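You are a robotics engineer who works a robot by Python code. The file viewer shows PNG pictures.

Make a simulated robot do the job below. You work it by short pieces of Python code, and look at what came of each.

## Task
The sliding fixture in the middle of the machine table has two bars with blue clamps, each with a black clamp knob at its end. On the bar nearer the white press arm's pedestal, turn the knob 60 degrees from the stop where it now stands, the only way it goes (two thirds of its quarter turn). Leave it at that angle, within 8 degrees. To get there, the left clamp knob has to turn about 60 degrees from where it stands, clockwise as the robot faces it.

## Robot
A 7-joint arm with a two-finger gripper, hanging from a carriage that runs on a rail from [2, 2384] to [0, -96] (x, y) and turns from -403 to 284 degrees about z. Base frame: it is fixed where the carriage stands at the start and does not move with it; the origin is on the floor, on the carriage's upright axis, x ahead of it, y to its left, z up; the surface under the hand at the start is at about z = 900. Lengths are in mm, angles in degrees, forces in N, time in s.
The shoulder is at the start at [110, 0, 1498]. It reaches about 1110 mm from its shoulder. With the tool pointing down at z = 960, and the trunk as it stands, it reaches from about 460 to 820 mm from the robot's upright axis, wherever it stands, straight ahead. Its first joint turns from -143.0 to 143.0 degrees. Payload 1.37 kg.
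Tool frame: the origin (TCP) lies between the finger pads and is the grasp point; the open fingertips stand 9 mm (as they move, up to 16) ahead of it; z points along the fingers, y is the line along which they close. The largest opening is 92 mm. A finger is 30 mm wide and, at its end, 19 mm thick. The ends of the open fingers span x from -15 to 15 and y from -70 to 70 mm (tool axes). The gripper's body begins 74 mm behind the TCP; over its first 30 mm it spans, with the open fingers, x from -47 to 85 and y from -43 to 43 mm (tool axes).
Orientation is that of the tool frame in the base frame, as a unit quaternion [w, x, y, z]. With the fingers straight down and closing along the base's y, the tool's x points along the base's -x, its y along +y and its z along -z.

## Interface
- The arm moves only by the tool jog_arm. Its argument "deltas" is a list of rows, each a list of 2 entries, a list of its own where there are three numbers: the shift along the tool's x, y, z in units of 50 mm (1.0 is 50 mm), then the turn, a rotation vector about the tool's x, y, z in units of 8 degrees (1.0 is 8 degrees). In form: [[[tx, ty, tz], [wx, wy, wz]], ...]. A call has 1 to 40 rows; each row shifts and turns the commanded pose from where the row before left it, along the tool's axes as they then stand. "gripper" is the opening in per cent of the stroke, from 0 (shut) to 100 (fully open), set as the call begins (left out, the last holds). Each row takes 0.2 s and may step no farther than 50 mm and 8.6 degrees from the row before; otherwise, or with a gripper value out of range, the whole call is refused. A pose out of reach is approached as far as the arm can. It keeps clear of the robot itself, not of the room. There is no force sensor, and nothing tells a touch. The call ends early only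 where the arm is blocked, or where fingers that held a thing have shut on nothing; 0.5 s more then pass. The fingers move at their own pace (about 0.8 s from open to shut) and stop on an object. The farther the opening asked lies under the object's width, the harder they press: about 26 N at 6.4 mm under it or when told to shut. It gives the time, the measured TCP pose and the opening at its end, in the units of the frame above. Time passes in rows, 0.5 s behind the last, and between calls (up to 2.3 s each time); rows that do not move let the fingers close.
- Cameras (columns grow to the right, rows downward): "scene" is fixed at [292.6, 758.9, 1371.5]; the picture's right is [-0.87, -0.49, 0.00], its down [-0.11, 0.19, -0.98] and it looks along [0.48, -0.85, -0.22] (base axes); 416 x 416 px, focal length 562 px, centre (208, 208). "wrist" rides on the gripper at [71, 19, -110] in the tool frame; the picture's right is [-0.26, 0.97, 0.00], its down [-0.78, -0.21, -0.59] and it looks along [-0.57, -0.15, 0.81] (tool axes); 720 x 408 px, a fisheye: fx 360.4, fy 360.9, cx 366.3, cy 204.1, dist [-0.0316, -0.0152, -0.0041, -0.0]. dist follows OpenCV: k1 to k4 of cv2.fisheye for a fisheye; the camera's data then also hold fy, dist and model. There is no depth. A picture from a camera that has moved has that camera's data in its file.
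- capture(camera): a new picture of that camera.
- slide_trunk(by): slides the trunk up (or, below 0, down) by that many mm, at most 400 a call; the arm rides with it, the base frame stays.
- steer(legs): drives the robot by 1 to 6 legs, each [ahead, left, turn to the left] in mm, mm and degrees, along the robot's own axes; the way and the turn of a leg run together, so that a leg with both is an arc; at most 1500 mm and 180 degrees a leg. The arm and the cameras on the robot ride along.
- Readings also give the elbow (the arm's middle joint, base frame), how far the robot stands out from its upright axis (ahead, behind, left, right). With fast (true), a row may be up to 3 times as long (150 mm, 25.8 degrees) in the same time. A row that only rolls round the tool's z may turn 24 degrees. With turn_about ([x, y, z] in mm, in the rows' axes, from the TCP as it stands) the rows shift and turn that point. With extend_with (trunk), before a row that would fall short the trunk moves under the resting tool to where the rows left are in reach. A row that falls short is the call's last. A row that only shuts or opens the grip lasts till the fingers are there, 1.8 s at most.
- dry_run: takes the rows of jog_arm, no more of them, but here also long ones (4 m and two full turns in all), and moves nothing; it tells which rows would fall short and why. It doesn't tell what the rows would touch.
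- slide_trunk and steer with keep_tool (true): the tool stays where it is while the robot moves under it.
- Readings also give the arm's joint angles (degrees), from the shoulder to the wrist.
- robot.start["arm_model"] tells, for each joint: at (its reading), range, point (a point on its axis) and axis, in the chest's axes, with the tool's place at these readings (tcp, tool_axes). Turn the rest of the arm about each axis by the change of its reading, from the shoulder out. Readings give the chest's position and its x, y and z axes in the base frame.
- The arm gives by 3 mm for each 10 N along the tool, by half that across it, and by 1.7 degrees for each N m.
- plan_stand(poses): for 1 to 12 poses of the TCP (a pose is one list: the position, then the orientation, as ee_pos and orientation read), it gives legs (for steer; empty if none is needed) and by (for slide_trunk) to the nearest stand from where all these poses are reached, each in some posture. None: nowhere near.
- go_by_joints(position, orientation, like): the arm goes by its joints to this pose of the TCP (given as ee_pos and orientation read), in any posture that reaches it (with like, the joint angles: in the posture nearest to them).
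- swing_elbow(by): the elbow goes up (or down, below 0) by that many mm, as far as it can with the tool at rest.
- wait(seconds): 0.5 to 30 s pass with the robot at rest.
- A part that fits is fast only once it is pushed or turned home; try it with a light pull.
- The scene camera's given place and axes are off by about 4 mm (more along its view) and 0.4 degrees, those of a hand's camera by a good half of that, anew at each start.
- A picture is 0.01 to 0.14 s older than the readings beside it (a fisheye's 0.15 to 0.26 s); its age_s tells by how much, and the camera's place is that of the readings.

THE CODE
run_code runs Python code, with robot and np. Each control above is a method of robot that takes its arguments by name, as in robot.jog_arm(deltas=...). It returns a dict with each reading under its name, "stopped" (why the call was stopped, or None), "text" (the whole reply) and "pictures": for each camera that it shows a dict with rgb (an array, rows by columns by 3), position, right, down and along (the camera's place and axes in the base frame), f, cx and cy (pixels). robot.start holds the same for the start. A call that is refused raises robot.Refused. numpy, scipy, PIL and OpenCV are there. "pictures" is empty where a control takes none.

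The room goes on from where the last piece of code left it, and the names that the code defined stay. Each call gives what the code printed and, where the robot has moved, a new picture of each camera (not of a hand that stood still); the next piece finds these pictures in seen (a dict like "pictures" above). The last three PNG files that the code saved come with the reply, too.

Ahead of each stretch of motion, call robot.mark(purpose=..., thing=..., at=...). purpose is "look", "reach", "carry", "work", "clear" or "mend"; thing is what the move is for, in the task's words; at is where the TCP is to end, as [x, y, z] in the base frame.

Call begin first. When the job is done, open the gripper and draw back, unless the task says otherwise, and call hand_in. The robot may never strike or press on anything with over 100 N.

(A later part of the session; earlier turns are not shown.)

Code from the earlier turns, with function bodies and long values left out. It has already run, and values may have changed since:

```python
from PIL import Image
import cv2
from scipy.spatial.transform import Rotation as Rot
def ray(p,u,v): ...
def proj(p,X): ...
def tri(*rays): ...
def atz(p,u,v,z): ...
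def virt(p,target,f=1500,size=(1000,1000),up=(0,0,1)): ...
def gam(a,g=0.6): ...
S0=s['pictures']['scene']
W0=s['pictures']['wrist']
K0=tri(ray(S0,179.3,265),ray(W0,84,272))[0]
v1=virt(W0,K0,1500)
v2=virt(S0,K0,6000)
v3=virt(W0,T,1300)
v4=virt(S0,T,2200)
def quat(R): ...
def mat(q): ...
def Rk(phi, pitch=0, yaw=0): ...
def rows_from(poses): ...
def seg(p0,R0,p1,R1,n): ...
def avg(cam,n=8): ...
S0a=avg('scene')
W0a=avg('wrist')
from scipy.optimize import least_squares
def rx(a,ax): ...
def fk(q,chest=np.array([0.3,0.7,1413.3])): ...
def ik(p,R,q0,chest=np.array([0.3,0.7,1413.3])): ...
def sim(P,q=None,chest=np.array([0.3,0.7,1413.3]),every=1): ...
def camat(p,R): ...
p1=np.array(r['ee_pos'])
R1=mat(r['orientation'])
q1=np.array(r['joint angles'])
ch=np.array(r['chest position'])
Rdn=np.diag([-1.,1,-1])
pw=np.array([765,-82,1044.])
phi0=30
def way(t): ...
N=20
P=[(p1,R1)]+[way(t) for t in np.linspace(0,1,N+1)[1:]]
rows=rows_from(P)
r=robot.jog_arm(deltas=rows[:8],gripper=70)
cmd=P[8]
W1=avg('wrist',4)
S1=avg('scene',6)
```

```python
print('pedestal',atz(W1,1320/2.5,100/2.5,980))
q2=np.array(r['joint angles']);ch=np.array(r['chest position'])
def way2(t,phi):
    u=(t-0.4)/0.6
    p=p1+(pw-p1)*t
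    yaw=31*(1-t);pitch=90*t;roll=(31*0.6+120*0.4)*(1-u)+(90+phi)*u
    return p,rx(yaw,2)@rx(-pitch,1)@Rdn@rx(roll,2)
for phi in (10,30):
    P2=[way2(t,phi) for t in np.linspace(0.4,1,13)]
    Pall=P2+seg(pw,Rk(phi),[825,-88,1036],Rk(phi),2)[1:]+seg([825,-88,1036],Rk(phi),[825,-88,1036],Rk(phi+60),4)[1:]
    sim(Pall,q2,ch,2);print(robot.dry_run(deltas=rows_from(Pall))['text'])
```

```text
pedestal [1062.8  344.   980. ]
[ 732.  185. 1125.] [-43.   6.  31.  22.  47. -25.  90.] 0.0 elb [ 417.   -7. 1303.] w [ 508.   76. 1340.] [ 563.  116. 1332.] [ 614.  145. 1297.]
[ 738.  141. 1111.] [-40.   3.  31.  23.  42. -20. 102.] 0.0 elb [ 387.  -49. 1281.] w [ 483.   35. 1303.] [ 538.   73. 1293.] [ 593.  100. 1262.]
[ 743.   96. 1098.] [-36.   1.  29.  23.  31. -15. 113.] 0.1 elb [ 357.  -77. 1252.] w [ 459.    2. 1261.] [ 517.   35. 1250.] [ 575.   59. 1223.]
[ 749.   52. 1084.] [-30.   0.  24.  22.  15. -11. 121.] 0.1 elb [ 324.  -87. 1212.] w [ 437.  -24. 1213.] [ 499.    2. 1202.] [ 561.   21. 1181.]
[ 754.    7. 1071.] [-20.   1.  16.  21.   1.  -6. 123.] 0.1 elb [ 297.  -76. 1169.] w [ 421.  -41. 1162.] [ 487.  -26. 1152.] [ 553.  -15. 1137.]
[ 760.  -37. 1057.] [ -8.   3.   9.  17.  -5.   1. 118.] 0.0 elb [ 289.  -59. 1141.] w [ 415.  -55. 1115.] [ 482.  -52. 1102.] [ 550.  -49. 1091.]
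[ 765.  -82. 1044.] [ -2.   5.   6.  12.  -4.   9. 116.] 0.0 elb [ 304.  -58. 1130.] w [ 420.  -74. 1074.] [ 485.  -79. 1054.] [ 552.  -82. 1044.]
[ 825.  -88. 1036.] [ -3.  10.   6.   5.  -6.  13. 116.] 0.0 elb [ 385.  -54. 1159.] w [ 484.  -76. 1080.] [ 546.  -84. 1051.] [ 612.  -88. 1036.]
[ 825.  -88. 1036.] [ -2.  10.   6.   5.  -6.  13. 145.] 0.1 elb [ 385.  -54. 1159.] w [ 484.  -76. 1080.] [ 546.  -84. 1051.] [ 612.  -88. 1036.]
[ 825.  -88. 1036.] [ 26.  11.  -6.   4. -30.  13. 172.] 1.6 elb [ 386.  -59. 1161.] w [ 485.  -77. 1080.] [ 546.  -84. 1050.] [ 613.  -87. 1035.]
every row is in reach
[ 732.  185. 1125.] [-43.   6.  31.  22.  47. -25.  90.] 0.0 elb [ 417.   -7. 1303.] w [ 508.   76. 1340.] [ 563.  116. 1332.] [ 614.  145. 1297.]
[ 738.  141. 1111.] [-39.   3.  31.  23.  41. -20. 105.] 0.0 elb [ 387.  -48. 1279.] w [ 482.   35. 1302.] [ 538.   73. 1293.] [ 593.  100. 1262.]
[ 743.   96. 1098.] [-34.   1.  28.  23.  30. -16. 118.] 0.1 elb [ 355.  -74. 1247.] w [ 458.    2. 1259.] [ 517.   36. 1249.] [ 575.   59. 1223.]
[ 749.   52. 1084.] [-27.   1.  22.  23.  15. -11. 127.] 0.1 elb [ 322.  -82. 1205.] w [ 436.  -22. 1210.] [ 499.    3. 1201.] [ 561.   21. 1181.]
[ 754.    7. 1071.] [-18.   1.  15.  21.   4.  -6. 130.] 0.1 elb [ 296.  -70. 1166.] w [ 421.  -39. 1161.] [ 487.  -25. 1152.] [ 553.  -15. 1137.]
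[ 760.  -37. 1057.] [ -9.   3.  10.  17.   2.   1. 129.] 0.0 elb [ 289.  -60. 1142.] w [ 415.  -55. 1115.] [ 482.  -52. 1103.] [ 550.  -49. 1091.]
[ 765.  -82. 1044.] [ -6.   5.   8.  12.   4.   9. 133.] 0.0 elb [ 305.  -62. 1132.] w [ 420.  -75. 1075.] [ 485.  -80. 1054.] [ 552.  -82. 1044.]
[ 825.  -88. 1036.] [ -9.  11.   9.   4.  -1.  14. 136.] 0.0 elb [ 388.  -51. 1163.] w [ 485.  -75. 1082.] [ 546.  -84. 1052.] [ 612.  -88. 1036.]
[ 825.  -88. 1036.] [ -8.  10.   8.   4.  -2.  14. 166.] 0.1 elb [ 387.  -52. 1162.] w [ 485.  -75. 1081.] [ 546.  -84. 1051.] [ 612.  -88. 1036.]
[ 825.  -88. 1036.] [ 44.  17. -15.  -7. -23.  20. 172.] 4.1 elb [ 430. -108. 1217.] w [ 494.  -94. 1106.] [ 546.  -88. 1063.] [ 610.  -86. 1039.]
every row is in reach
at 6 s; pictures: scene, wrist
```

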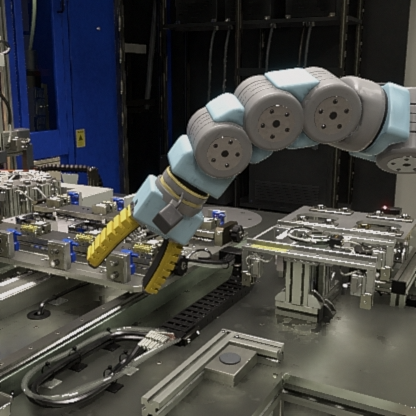

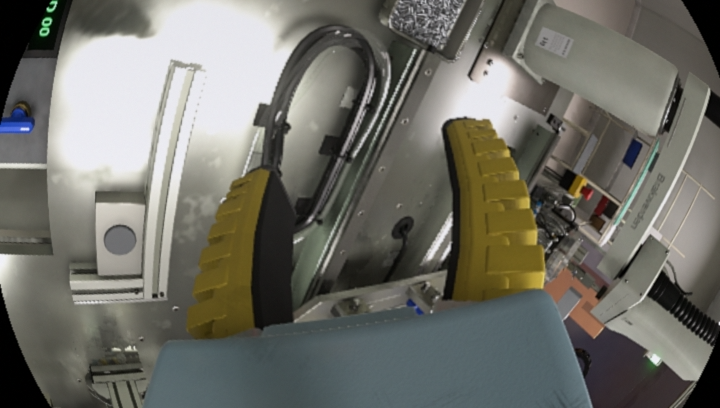

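```python
P2=[way2(t,-10) for t in np.linspace(0.4,1,12)]
print(np.abs(P2[0][1]-cmd[1]).max())
rows=rows_from(P2);print(np.round([[np.linalg.norm(a)*50,np.linalg.norm(b)*8] for a,b in rows],1).max(0))
sim(P2,q2,ch,2)
d=robot.dry_run(deltas=rows)['text'];print(d)
assert 'every row' in d
robot.mark(purpose="reach",thing="left clamp knob",at=[825,-88,1036])
r=robot.jog_arm(deltas=rows);print(r['text'])
cmd=P2[-1]
W2=avg('wrist',8);S2=avg('scene',6)
v5=virt(W2,[825,-88,1036],1500);Image.fromarray(gam(v5['rgb'],0.6)).save('a.png')
Image.fromarray(gam(S2['rgb'],0.85)).resize((1248,1248),Image.LANCZOS).save('b.png')
```

```text
0.0
[25.5  5.6]
[ 732.  185. 1125.] [-43.   6.  31.  22.  47. -25.  90.] 0.0 elb [ 417.   -7. 1303.] w [ 508.   76. 1340.] [ 563.  116. 1332.] [ 614.  145. 1297.]
[ 738.  137. 1110.] [-40.   3.  32.  23.  41. -19. 100.] 0.0 elb [ 385.  -52. 1281.] w [ 481.   32. 1300.] [ 536.   70. 1289.] [ 591.   96. 1258.]
[ 744.   88. 1095.] [-37.   1.  30.  23.  29. -14. 110.] 0.1 elb [ 353.  -82. 1251.] w [ 455.   -4. 1254.] [ 514.   29. 1242.] [ 572.   52. 1216.]
[ 750.   39. 1081.] [-30.   0.  24.  22.  10. -10. 116.] 0.1 elb [ 319.  -90. 1206.] w [ 433.  -31. 1201.] [ 496.   -6. 1189.] [ 559.   11. 1169.]
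[ 756.   -9. 1066.] [-17.   1.  14.  19.  -7.  -4. 113.] 0.1 elb [ 293.  -72. 1159.] w [ 418.  -47. 1145.] [ 485.  -36. 1134.] [ 551.  -27. 1120.]
[ 762.  -58. 1051.] [ -2.   4.   6.  15. -12.   4. 103.] 0.1 elb [ 293.  -53. 1133.] w [ 416.  -62. 1095.] [ 483.  -64. 1080.] [ 550.  -64. 1070.]
[ 765.  -82. 1044.] [  3.   5.   5.  12. -11.   9.  99.] 0.0 elb [ 304.  -54. 1128.] w [ 420.  -72. 1074.] [ 485.  -79. 1054.] [ 552.  -82. 1044.]
every row is in reach
time_s: 9.1
ee_pos: [765.3, -81.3, 1044.4]
orientation: [0.541, 0.455, 0.54, 0.457]
grip_width: 65.3
joint angles: [6.6, 5.0, 2.7, 12.5, -17.7, 9.1, 101.4]
elbow: [305.7, -50.4, 1127.9]
joints allow a turn about the tool's z of: [80.0, -280.0]
trunk travel left (down, up): [-530.0, 51.0]
robot x, y, heading: [-1.6, 1.7, -0.1]
stands out: [780.0, 140.0, 100.0, 139.0]
chest position: [0.2, 1.3, 1612.6]
chest axes: [[1.0, 0.0, 0.0], [0.0, 1.0, 0.0001], [0.0, -0.0001, 1.0]]
at 9 s; pictures: scene, wrist, a.png, b.png
```

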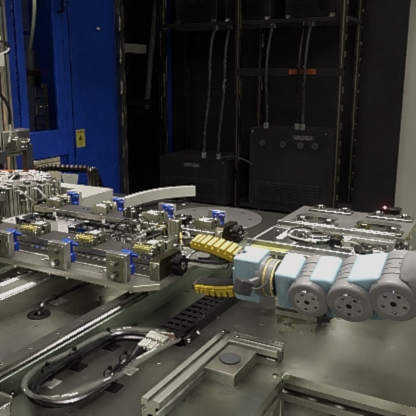

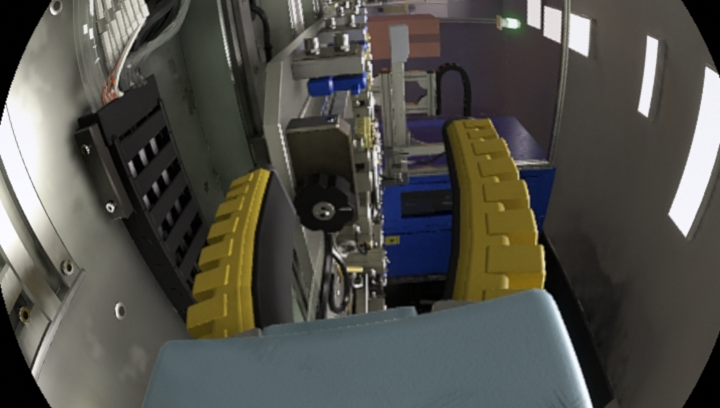

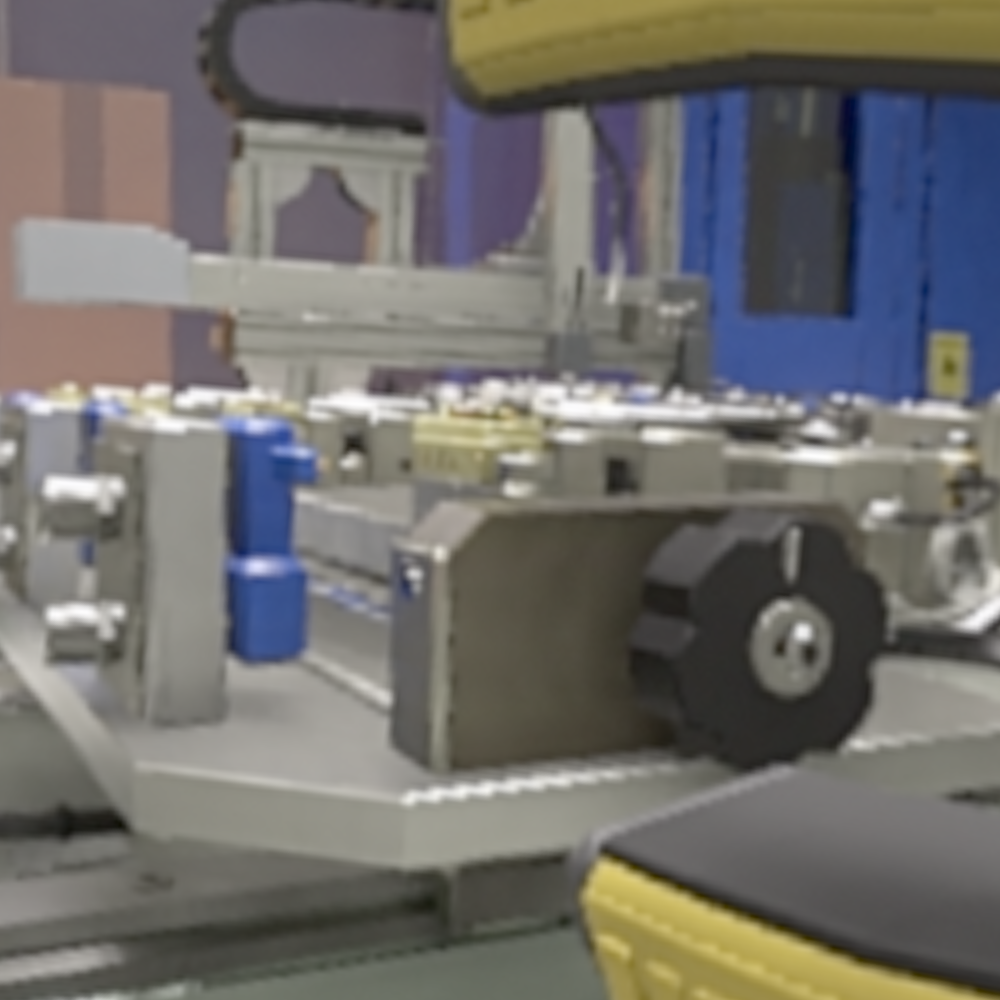

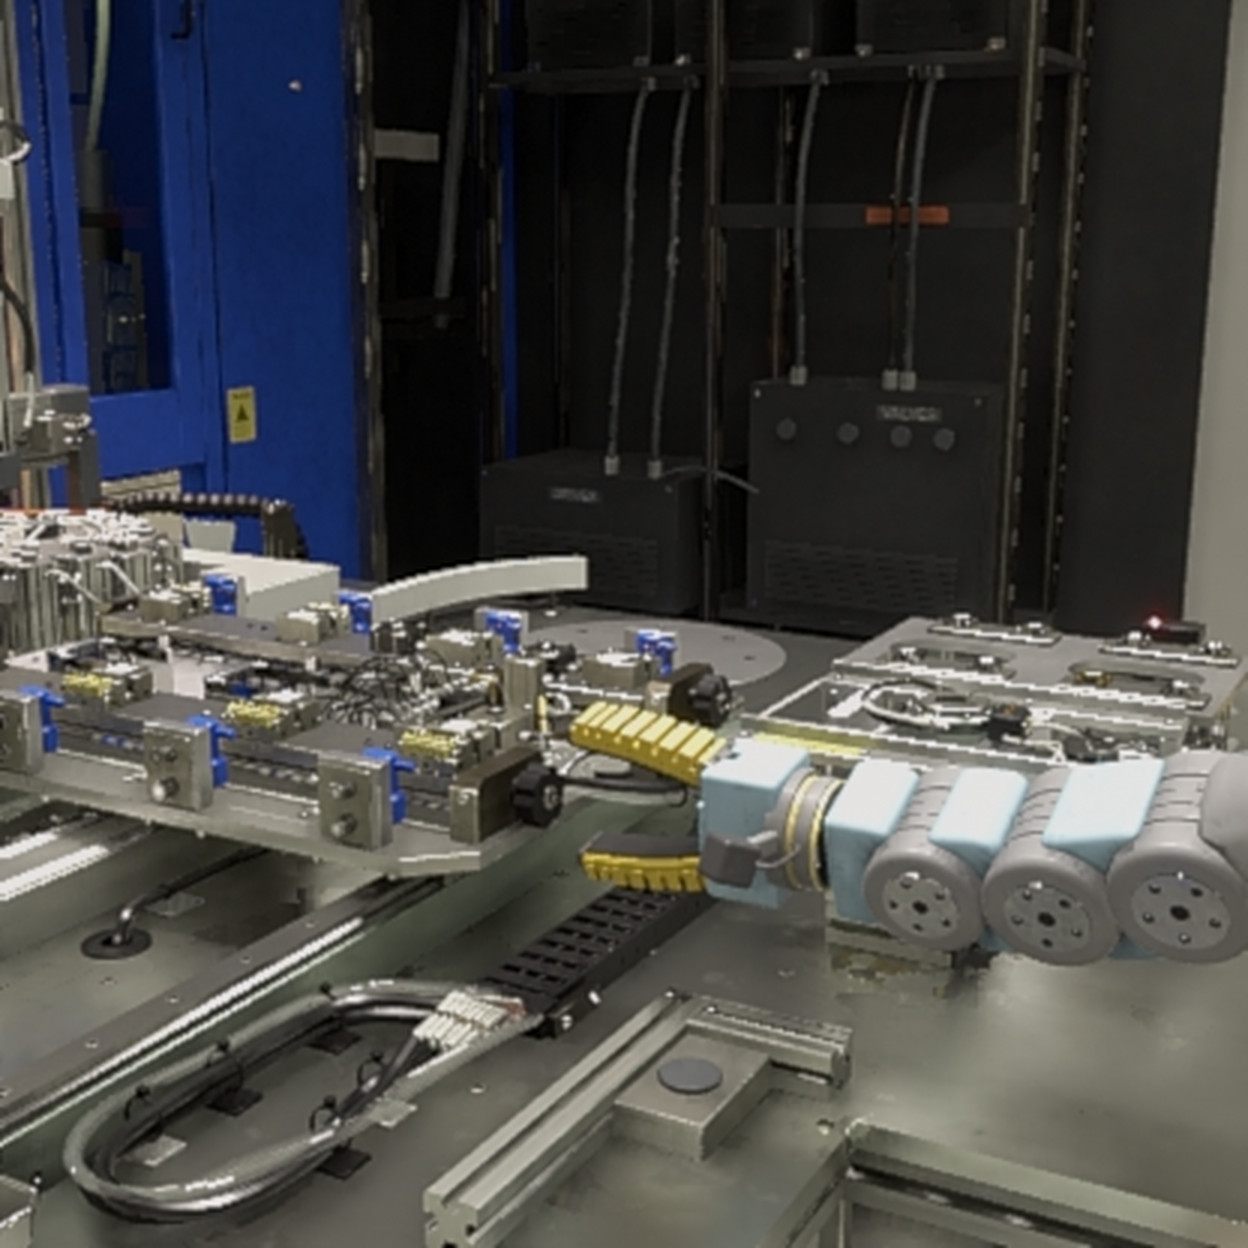

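```python
print({k:v for k,v in W2.items() if k!='rgb'})
for n,a,b,c in [('cap',(521,497),(540,512),(800,645)),('blk top r',(418,505),(280,482),(443,552)),('blk bot r',(416,583),(280,668),(443,772)),('plate corner',(426,603),(283,703),(403,800))]:
    print(n,tri(ray(v2,*b),ray(v5,*c)),tri(ray(v1,*a),ray(v5,*c)),tri(ray(v1,*a),ray(v2,*b),ray(v5,*c)))
print('disc',tri(ray(S0,690/3,1075/3),ray(W0,251/2.5,294/2.5)),tri(ray(S0,690/3,1075/3),ray(W1,299/2.5,599/2.5)),tri(ray(W0,251/2.5,294/2.5),ray(W1,299/2.5,599/2.5)))
print('L corner',tri(ray(v4,355,713),ray(W1,418/2.5,748/2.5)),tri(ray(v3,405,753),ray(W1,418/2.5,748/2.5)))
pe=np.array(r['ee_pos']);Re=mat(r['orientation'])
print('tcp in scene',proj(S2,pe)*3,[ (proj(S2,pe+Re@np.array([x,y,12]))*3).round() for x in(-15,15) for y in(-33,33)])
print('in v5',[ (proj(v5,pe+Re@np.array([x,y,12]))).round() for x in(-15,15) for y in(-33,33)])
```

```text
{'position': array([ 653.5,   -6.6, 1051.2]), 'right': array([-0.003 , -0.0949,  0.9955]), 'down': array([-0.5892, -0.8042, -0.0784]), 'along': array([ 0.808 , -0.5868, -0.0535]), 'f': 360.4, 'cx': 366.3, 'cy': 204.1, 'fy': 360.9, 'dist': array([-0.0316, -0.0152, -0.0041, -0.    ]), 'model': 'fisheye', 'age_s': 0.23}
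cap (array([ 868.8, -167.9, 1004.4]), [0.2, 0.2]) (array([ 839.5, -145.2, 1009.9]), [0.9, 0.9]) (array([ 845.8, -146.3, 1010.7]), [6.0, 9.0, 3.5])
blk top r (array([ 888.2, -107.7, 1022.9]), [1.2, 1.2]) (array([ 864.6,  -96.6, 1024.2]), [0.8, 0.8]) (array([ 871.9,  -97.8, 1025.1]), [6.8, 8.7, 2.5])
blk bot r (array([ 888.5, -107.7,  985.4]), [2.0, 2.0]) (array([866.7, -97.2, 988.6]), [1.3, 1.3]) (array([873.1, -98. , 989.2]), [6.2, 8.2, 2.6])
plate corner (array([880.4, -97. , 983.6]), [1.8, 1.8]) (array([857.5, -86.6, 987.4]), [1.6, 1.6]) (array([864.4, -87.3, 987.7]), [6.7, 8.6, 2.8])
disc (array([663. ,  24.3, 940.2]), [1.2, 1.2]) (array([666.4,  18.4, 936. ]), [0.5, 0.5]) (array([664.2,  19.9, 937.9]), [1.7, 1.7])
L corner (array([718.9, -55. , 945.9]), [0.7, 0.7]) (array([712.2, -36.2, 962.5]), [1.4, 1.4])
tcp in scene [621.1771335  800.35743955] [array([620., 834.]), array([611., 738.]), array([596., 857.]), array([587., 758.])]
in v5 [array([816., 737.]), array([735.,  86.]), array([563., 820.]), array([455., 116.])]
at 9 s; pictures: none, as the robot has not moved
```

```python
def grid(img,step=100):
    im=np.ascontiguousarray(img).copy()
    for x in range(0,im.shape[1],step):
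        cv2.line(im,(x,0),(x,10),(255,0,0),1);cv2.putText(im,str(x),(x+2,22),0,0.4,(255,0,0),1)
    for y in range(0,im.shape[0],step):
        cv2.line(im,(0,y),(10,y),(255,0,0),1);cv2.putText(im,str(y),(12,y+4),0,0.4,(255,0,0),1)
    return im
Image.fromarray(gam(W2['rgb'],0.7)).resize((1800,1020),Image.BICUBIC).save('a.png')
T=[760,-80,900]
u0=virt(W0a,T,1300,(1200,1000));Image.fromarray(gam(u0['rgb'],0.8)).save('b.png')
us=virt(S0a,T,2800,(1200,1000));Image.fromarray(gam(us['rgb'],0.7)).save('c.png')
```

```text
at 9 s; pictures: a.png, b.png, c.png
```

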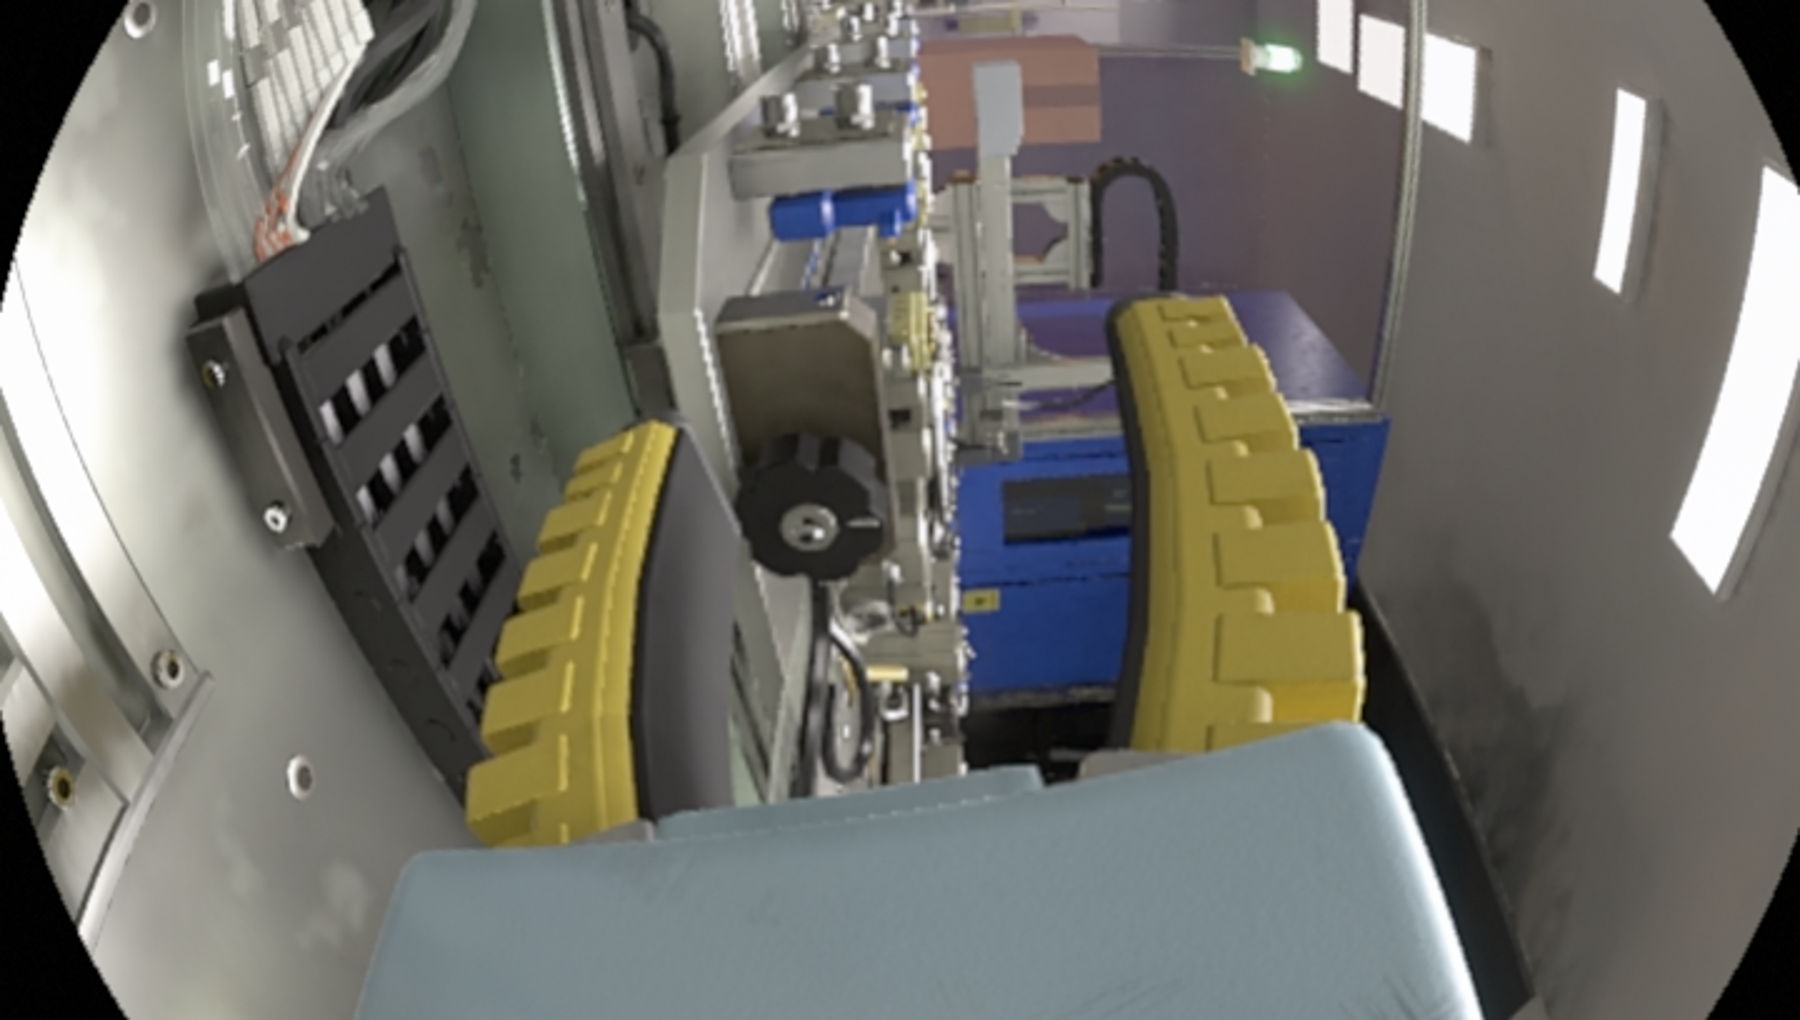

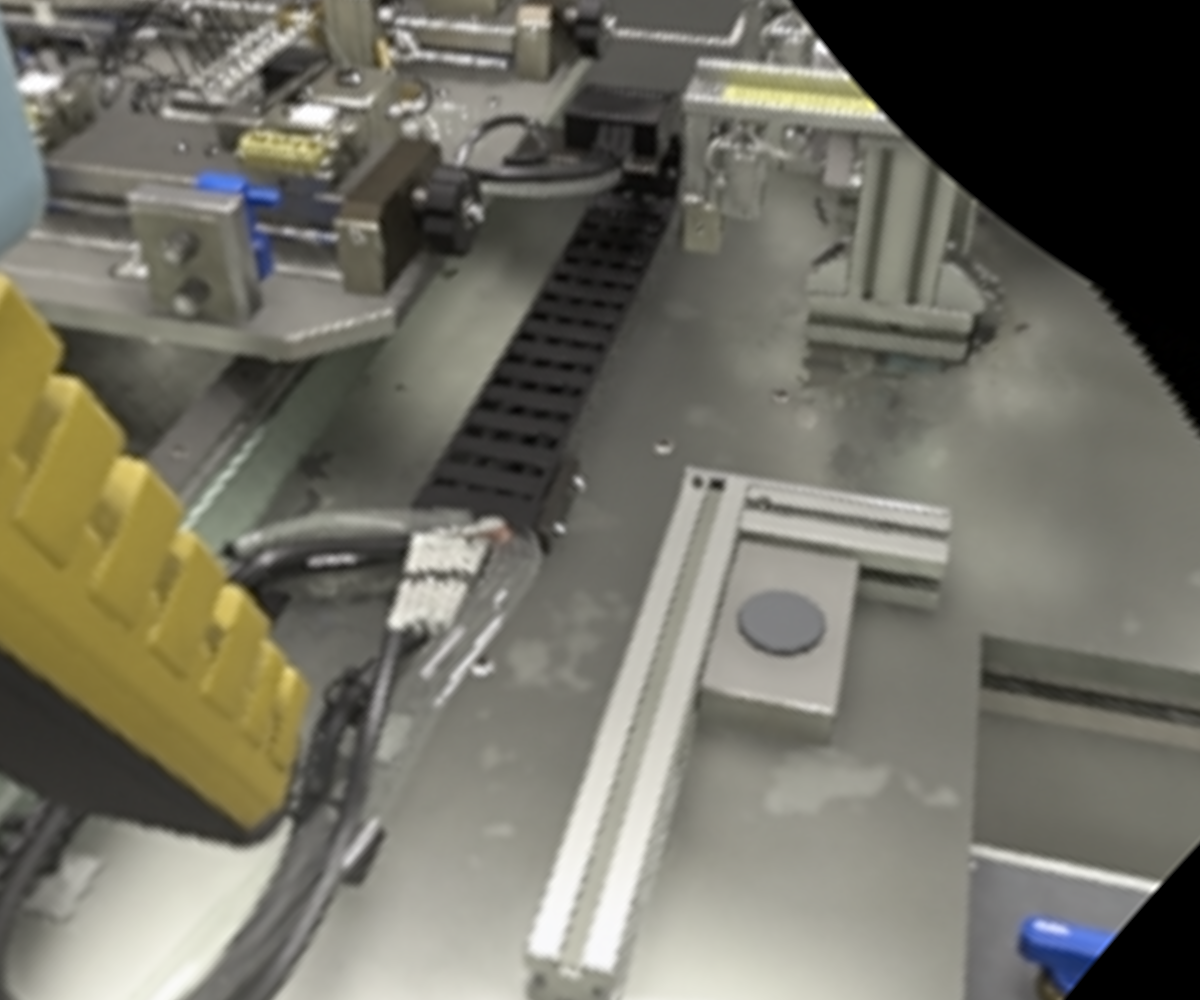

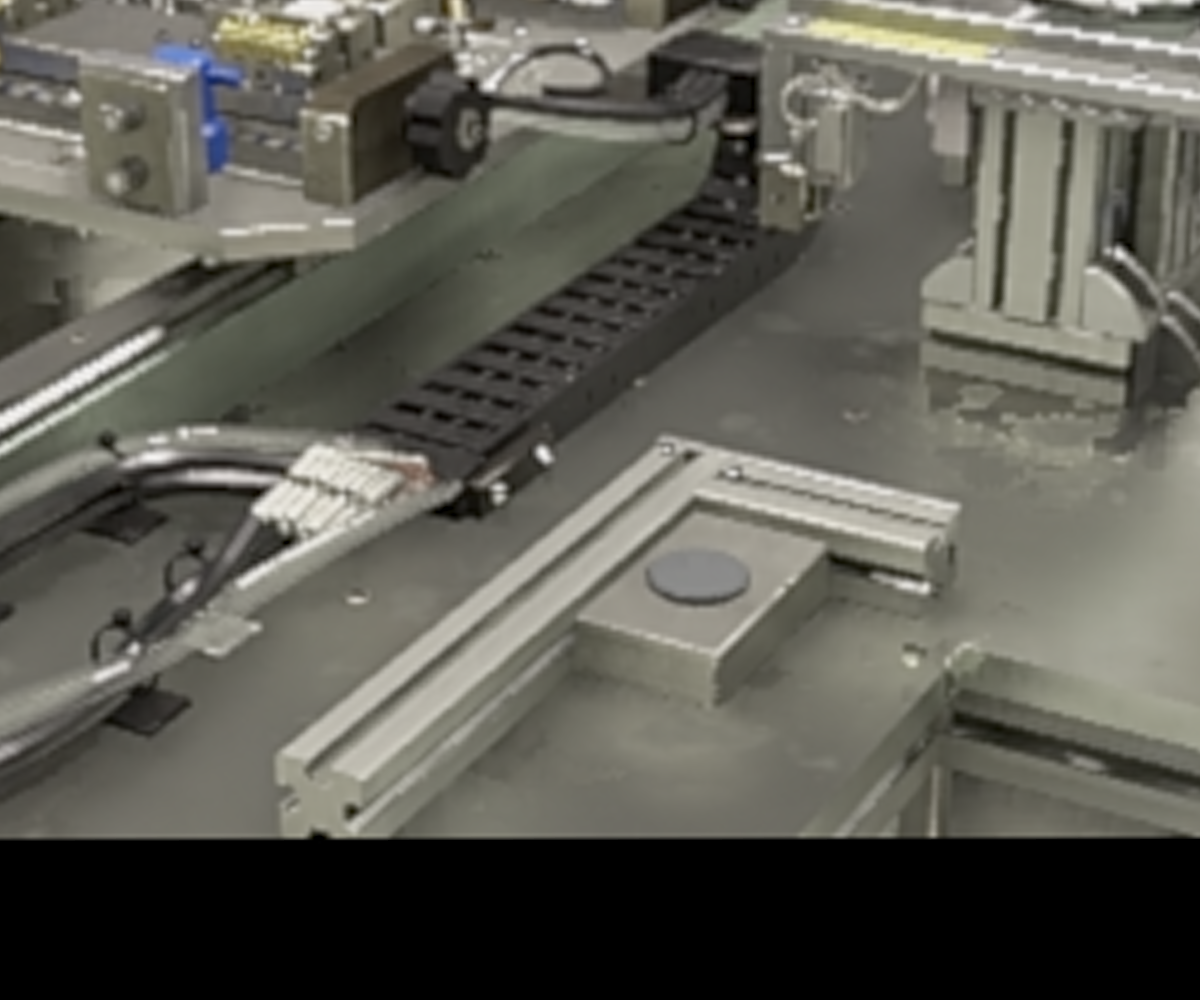

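```python
def sc(u,v,k): return ((u+.5)/k-.5,(v+.5)/k-.5)
def w(cam,u,v): return ('w',cam,ray(cam,*sc(u,v,2.5))[1])
def wv(cam,vv,u,v): return ('w',cam,ray(vv,u,v)[1])
def sv(vv,u,v): return ('s',S0,ray(vv,u,v)[1])
def s3(u,v): return ('s',S0,ray(S0,*sc(u,v,3))[1])
obs={
'A':[wv(W0,u0,663,445),w(W1,439,771),w(W2,301,777)],
'B':[wv(W0,u0,781,395),w(W1,353,847),sv(us,853,413)],
'C':[wv(W0,u0,483,664),w(W2,140,18),sv(us,357,596)],
'br1':[wv(W0,u0,578,483),w(W2,276,517),sv(us,542,455)],
'br2':[wv(W0,u0,557,529),w(W2,213,374),sv(us,496,492)],
'L1':[wv(W0,u0,697,482),w(W1,405,735),w(W2,168,668),sv(us,667,447)],
'L2':[wv(W0,u0,763,503),w(W1,343,730),w(W2,61,787),sv(us,732,471)],
'disc':[wv(W0,u0,782,621),w(W1,299,599),sv(us,698,574)],
'dblk':[wv(W0,u0,833,714),w(W1,239,506),sv(us,717,655)],
'cap':[wv(W0,v1,523,498),sv(v2,547,513),wv(W2,v5,802,645)],
'washer':[sv(v2,533,510),wv(W2,v5,790,647)],
'blk_tr':[wv(W0,v1,418,505),sv(v2,280,482),wv(W2,v5,443,552)],
'blk_br':[wv(W0,v1,416,583),sv(v2,280,668),wv(W2,v5,443,772)],
'blk_bl':[wv(W0,v1,375,578),sv(v2,184,652),wv(W2,v5,391,742)],
'plate':[wv(W0,v1,426,603),sv(v2,283,703),wv(W2,v5,403,800)],
'plate_b':[wv(W0,v1,425,628),sv(v2,285,757),wv(W2,v5,403,867)],
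'sign':[s3(242,415),w(W2,982,601)],
'grom':[s3(116,943),w(W1,1007,570)],
'lamp':[w(W1,1637,897),w(W2,1278,58)],
'st_corner':[wv(W0,v3,370,394),sv(v4,421,392)],
'st_tag':[wv(W0,v3,396,514),sv(v4,438,521)],
'st_yellow':[wv(W0,v3,406,385),sv(v4,455,388)],
'st_footL':[wv(W0,u0,808,340),sv(us,922,365),w(W1,350,905)],
'st_footR':[wv(W0,u0,965,362),sv(us,1127,404),w(W1,227,912)],
'bbox':[wv(W0,v3,254,418),sv(v4,334,415)],
}
# wrist disc hubs seen by the scene camera
def hub(q,ch,i,pe):
    a,B,pts=fk(q,ch);ax=np.cross(pts[11]-pts[10],pts[12]-pts[11]);ax/=np.linalg.norm(ax)
    if ax@(S0['position']-pts[i])<0:ax=-ax
    return pts[i]+(pe-a),ax
q3=np.array(r['joint angles']);ch3=np.array(r['chest position'])
hubs=[(hub(q2,ch,12,np.array([731.9,186.5,1126.8])),s3(676,461)),(hub(q2,ch,11,np.array([731.9,186.5,1126.8])),s3(829,371)),(hub(q3,ch3,12,pe),s3(921,907)),(hub(q3,ch3,11,pe),s3(1046,919)),(hub(q3,ch3,10,pe),s3(1180,912))]
def fix(cam,e):
    A=np.stack([cam['right'],cam['down'],cam['along']],1)
    dR=A@Rot.from_rotvec(np.radians(e[3:])).as_matrix()@np.linalg.inv(A)
    c=dict(cam);c['position']=cam['position']+A@e[:3]
    for k in('right','down','along'):c[k]=dR@cam[k]
    return c,dR
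def BA(obs):
    names=list(obs);X0=np.array([tri(*[(o[1]['position'],o[2]) for o in obs[n]])[0] for n in names])
    def res1(X,o,x):
        c,dR=fix(o[1],x[:6] if o[0]=='s' else x[6:12]);d=dR@o[2];v=X-c['position'];n=np.linalg.norm(v)
        sg=np.hypot((0.6/562 if o[0]=='s' else 0.8/360),0.5/n)
        return np.cross(v/n,d)/sg
    def f(x):
        X=x[13:].reshape(-1,3);out=[x[:3]/[4,4,6],x[3:6]/0.4,x[6:9]/2.3,x[9:12]/0.25,[(x[12]-50)/10]]
        for n,Xi in zip(names,X):
            for o in obs[n]:out.append(res1(Xi,o,x))
        for (p,ax),o in hubs: out.append(res1(p+ax*x[12],o,x)*0.6)
        return np.concatenate(out)
    sol=least_squares(f,np.r_[np.zeros(12),50,X0.ravel()],loss='soft_l1');x=sol.x
    cov=np.linalg.inv(sol.jac.T@sol.jac);sd=np.sqrt(np.diag(cov))
    print('scene',x[:6].round(2),'wrist',x[6:12].round(2),sd[6:12].round(2),'h',x[12].round(1))
    for i,n in enumerate(names):
        Xi=x[13+3*i:16+3*i];print(n,Xi.round(1),sd[13+3*i:16+3*i].round(1),[round(float(np.linalg.norm(res1(Xi,o,x))),1) for o in obs[n]])
    print([round(float(np.linalg.norm(res1(p+ax*x[12],o,x))),1) for (p,ax),o in hubs])
    return x,dict(zip(names,x[13:].reshape(-1,3)))
xb,PT=BA(obs)
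```

```text
scene [-2.18 -0.2  -4.97 -0.24  0.8   0.72] wrist [-0.03  0.02 -0.99 -0.67  0.1  -0.04] [1.38 1.38 1.42 0.17 0.13 0.19] h 46.6
A [ 747.1 -139.4  895.1] [2.1 3.6 3.4] [0.7, 0.7, 0.1]
B [ 694.2 -194.5  897.8] [1.9 5.4 3.6] [0.9, 0.6, 0.0]
C [788.4  30.4 898.6] [1.5 1.4 1.7] [1.8, 0.7, 0.5]
br1 [777.2 -86.8 905.8] [1.9 2.2 2.2] [0.3, 0.6, 1.1]
br2 [777.5 -51.1 905.9] [1.7 1.8 1.9] [0.4, 0.4, 0.7]
L1 [717.2 -73.1 928.3] [1.3 2.2 2. ] [0.2, 0.9, 0.2, 0.3]
L2 [685.9 -65.9 928.3] [1.2 2.1 2. ] [0.2, 0.4, 0.7, 1.0]
disc [667.    3.1 923.5] [1.2 3.  2.6] [1.0, 0.7, 0.3]
dblk [641.1  41.7 917.7] [1.  2.7 2.5] [0.9, 0.8, 0.5]
cap [ 845.  -153.9 1008.8] [2.4 2.6 1.4] [0.5, 0.8, 0.5]
washer [ 847.3 -153.4 1008.4] [3.4 3.3 1.5] [0.2, 0.1]
blk_tr [ 871.1 -102.9 1024.1] [2.1 2.  1.3] [0.2, 0.3, 0.3]
blk_br [ 873.1 -103.6  987.5] [2.3 2.  1.4] [0.4, 0.5, 0.1]
blk_bl [ 892.  -101.9  988.2] [2.3 2.  1.4] [0.6, 0.5, 0.4]
plate [864.5 -92.9 986.1] [2.1 1.9 1.4] [0.2, 0.3, 0.3]
plate_b [864.9 -93.  975.3] [2.2 1.9 1.5] [0.8, 0.3, 0.4]
sign [ 2253.1 -1481.5  1077.5] [48.3 50.3  5.2] [0.1, 0.2]
grom [1110.5  -13.1  905.8] [6.7 5.1 4.4] [0.3, 0.3]
lamp [2258.6 -235.7 1706.7] [45.2 11.3 17. ] [1.0, 1.0]
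st_corner [ 760.8 -244.9 1035.5] [3.5 8.7 3.6] [0.2, 0.2]
st_tag [ 749.7 -239.7  966.8] [3.2 8.1 4. ] [0.3, 0.2]
st_yellow [ 742.  -247.3 1039.4] [3.3 8.4 3.5] [0.1, 0.1]
st_footL [ 688.1 -253.9  897.4] [2.  6.3 3.9] [0.5, 0.3, 0.3]
st_footR [ 600.7 -259.3  893.5] [1.5 6.  3.7] [0.4, 1.1, 1.4]
bbox [ 839.3 -296.1  998.7] [ 5.2 11.3  4.7] [0.4, 0.3]
[0.5, 1.3, 1.8, 0.3, 0.3]
at 9 s; pictures: none, as the robot has not moved
```

```python
W1c=fix(W1,xb[6:12])[0];W2c=fix(W2,xb[6:12])[0];W0c=fix(W0a,xb[6:12])[0];Sc=fix(S0a,xb[:6])[0]
print([atz(W1c,*sc(u,v,2.5),945) for u,v in [(1070,180),(1011,302),(954,423),(902,533),(857,631)]])
print([atz(W1c,*sc(u,v,2.5),898) for u,v in [(131,637),(117,415),(143,145)]])
def rect(cam,c,e1,e2,half=30,k=15):
    n=int(2*half*k);u,v=np.meshgrid(np.arange(n),np.arange(n))
    X=np.array(c)+((u-n/2)/k)[...,None]*np.array(e1)+((v-n/2)/k)[...,None]*np.array(e2)
    m=proj(cam,X).astype(np.float32)
    return cv2.remap(np.ascontiguousarray(cam['rgb']).astype(np.float32),m[...,0],m[...,1],cv2.INTER_CUBIC)
F=PT['washer']
im=gam(rect(W2c,F,[0,-1,0],[0,0,-1])*1.8,0.6).copy()
for rr in(16,18,20):cv2.circle(im,(450,450),rr*15,(255,0,0),1)
Image.fromarray(im).save('a.png')
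def overlay(cam,f,c):
    vv=virt(cam,c,f,(700,700));im=gam(vv['rgb']*1.6,0.6).copy()
    th=np.radians(np.arange(0,361,5))
    for dx,col in((0,(255,0,0)),(14,(0,255,0))):
        X=F+np.stack([dx+0*th,19.5*np.cos(th),19.5*np.sin(th)],1)
        cv2.polylines(im,[proj(vv,X).round().astype(np.int32)],True,col,1)
    return im
Image.fromarray(np.hstack([overlay(Sc,10000,F+[8,0,0]),overlay(W0c,5500,F+[8,0,0]),overlay(W2c,2200,F+[8,0,0])])).save('b.png')
```

```text
[array([951.8, 236.5, 945. ]), array([950.4, 173.8, 945. ]), array([949.8, 109.7, 945. ]), array([949.2,  46.7, 945. ]), array([949.4, -16.4, 945. ])]
[array([583.2, -35.5, 898. ]), array([585. ,  68.1, 898. ]), array([585.3, 166.8, 898. ])]
at 9 s; pictures: a.png
```

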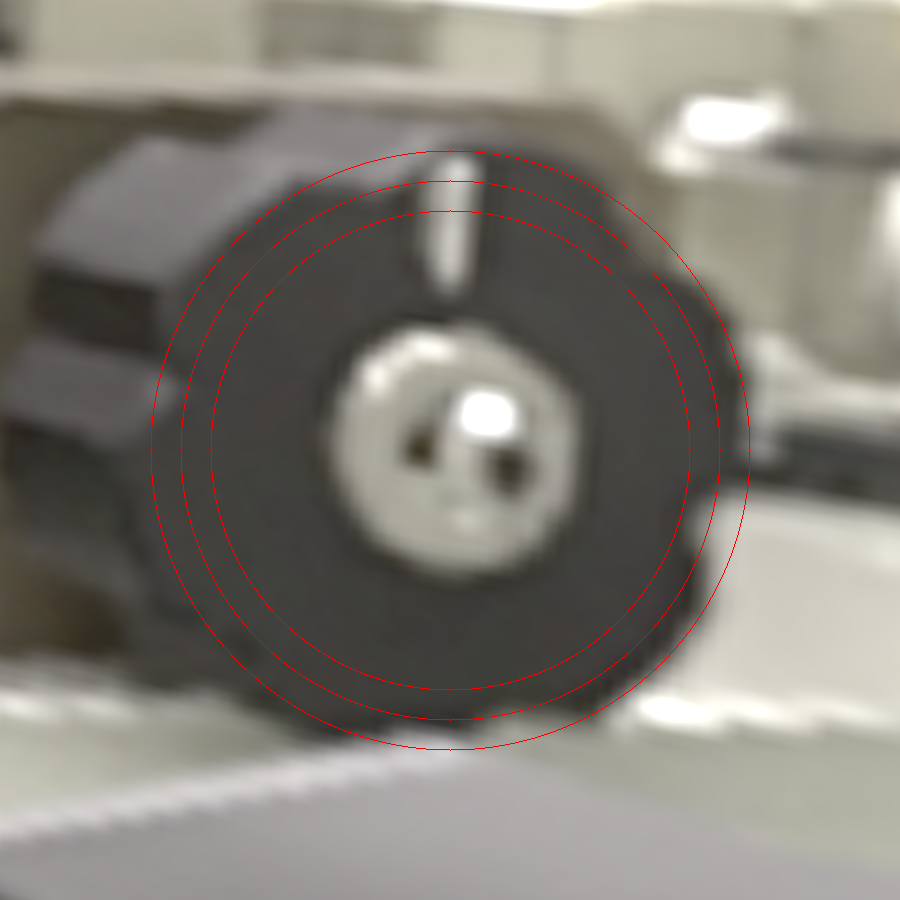

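View /workdir/runs/start0/b.png

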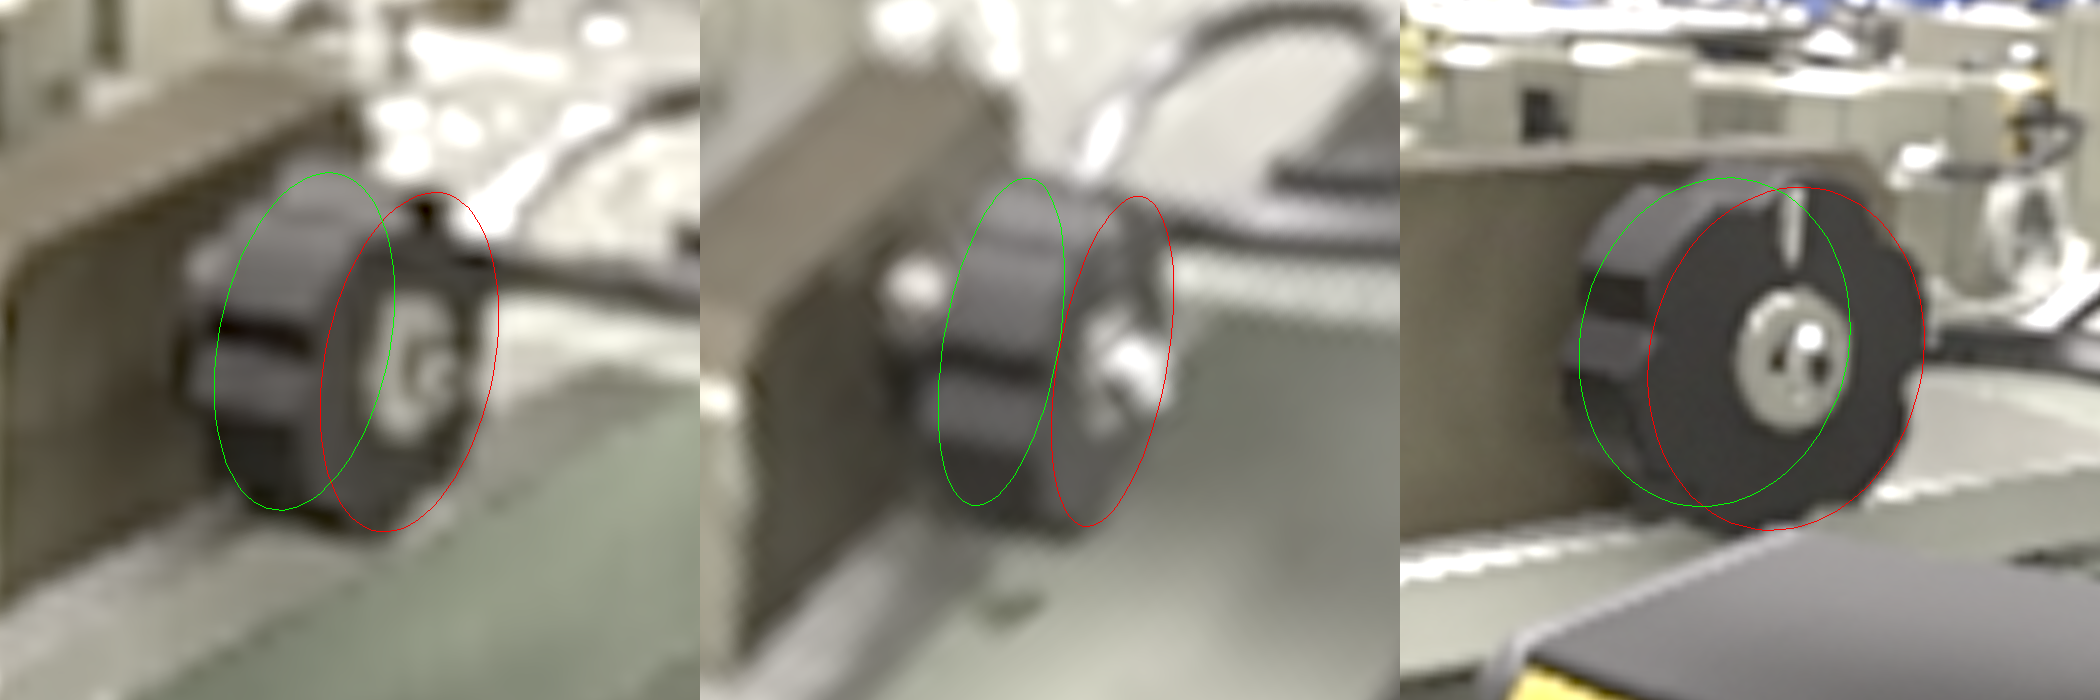

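```python
S2c=fix(S2,xb[:6])[0]
vv=virt(S2c,[770,-90,1035],6000,(1300,900));im=gam(vv['rgb'],0.7).copy()
for x in(-15,15):
    for y in(-32.6,32.6):
        for z,col in((0,(255,0,0)),(12,(0,255,0))):
            cv2.circle(im,tuple(proj(vv,pe+Re@np.array([x,y,z])).round().astype(int).tolist()),4,col,-1)
Image.fromarray(im).save('a.png')
im=cv2.resize(gam(W2['rgb'],0.7),None,fx=2.5,fy=2.5,interpolation=cv2.INTER_CUBIC)
for x in(-15,15):
    for y in(-32.6,32.6):
        for z,col in((0,(255,0,0)),(12,(0,255,0))):
            cv2.circle(im,tuple(((proj(W2c,pe+Re@np.array([x,y,z]))+.5)*2.5-.5).round().astype(int).tolist()),4,col,-1)
Image.fromarray(im[150:900,400:1450]).save('c.png')
pg=np.array([845,-153.4,1008.4]);pp=np.array([818,-153.4,1008.4])
Pall=seg(cmd[0],cmd[1],pp,Rk(-14),5)+seg(pp,Rk(-14),pg,Rk(-14),2)[1:]+seg(pg,Rk(-14),pg,Rk(50),4)[1:]
q=sim(Pall,q3,ch3);print(fk(q,ch3)[2].round());print(robot.dry_run(deltas=rows_from(Pall))['text'])
```

```text
[ 765.  -82. 1044.] [  6.   5.   3.  13. -18.   9. 102.] 0.0 elb [ 304.  -49. 1127.] w [ 420.  -70. 1073.] [ 485.  -78. 1054.] [ 552.  -82. 1044.]
[ 776.  -96. 1037.] [  7.   6.   3.  11. -18.  10. 101.] 0.0 elb [ 320.  -58. 1131.] w [ 432.  -83. 1070.] [ 495.  -92. 1048.] [ 563.  -96. 1037.]
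[ 786. -111. 1030.] [  7.   8.   4.   9. -18.  12. 100.] 0.0 elb [ 338.  -68. 1137.] w [ 444.  -95. 1068.] [ 506. -105. 1043.] [ 573. -111. 1030.]
[ 797. -125. 1023.] [  8.   9.   4.   6. -18.  14.  99.] 0.0 elb [ 360.  -77. 1146.] w [ 457. -108. 1067.] [ 518. -119. 1038.] [ 584. -125. 1023.]
[ 807. -139. 1016.] [  8.  12.   5.   2. -18.  17.  96.] 0.0 elb [ 388.  -88. 1162.] w [ 472. -120. 1069.] [ 529. -133. 1034.] [ 594. -139. 1016.]
[ 818. -153. 1008.] [ 17.  15.   1.  -3. -22.  19.  90.] 5.7 elb [ 419. -109. 1187.] w [ 485. -136. 1079.] [ 538. -146. 1037.] [ 602. -152. 1014.]
[ 832. -153. 1008.] [ 18.  15.   1.  -3. -22.  19.  90.] 12.7 elb [ 426. -108. 1192.] w [ 495. -134. 1086.] [ 548. -144. 1044.] [ 612. -150. 1021.]
[ 845. -153. 1008.] [ 17.  16.   1.  -3. -22.  18.  90.] 19.9 elb [ 433. -107. 1198.] w [ 504. -132. 1093.] [ 557. -142. 1051.] [ 621. -148. 1028.]
[ 845. -153. 1008.] [ 17.  16.   1.  -3. -22.  18. 106.] 19.9 elb [ 433. -107. 1198.] w [ 504. -132. 1093.] [ 557. -142. 1051.] [ 621. -148. 1028.]
[ 845. -153. 1008.] [ 17.  16.   1.  -3. -22.  18. 122.] 19.9 elb [ 433. -107. 1198.] w [ 504. -132. 1093.] [ 557. -142. 1051.] [ 621. -148. 1028.]
[ 845. -153. 1008.] [ 17.  16.   1.  -3. -22.  18. 138.] 19.9 elb [ 433. -107. 1198.] w [ 504. -132. 1093.] [ 557. -142. 1051.] [ 621. -148. 1028.]
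[ 845. -153. 1008.] [ 17.  16.   1.  -3. -22.  18. 154.] 19.9 elb [ 433. -107. 1198.] w [ 504. -132. 1093.] [ 557. -142. 1051.] [ 621. -148. 1028.]
[[ 110.    1. 1613.]
 [ 128.   -4. 1547.]
 [ 162.  -15. 1489.]
 [ 210.  -30. 1443.]
 [ 258.  -45. 1397.]
 [ 305.  -62. 1351.]
 [ 351.  -78. 1302.]
 [ 393.  -93. 1251.]
 [ 433. -107. 1198.]
 [ 471. -120. 1142.]
 [ 504. -132. 1093.]
 [ 557. -142. 1051.]
 [ 621. -148. 1028.]
 [ 681. -148. 1026.]]
would fall short: row 5, 6, 7, 8, 9, 10, 11 (row 5: the arm can't take that pose from this posture; short by 8.0 mm and 0.0 degrees; the last pose is in reach with the trunk moved by -100.0 mm; with extend_with the robot looks for a place from which the rows are in reach)
at 9 s; pictures: scene, wrist, a.png, c.png
```

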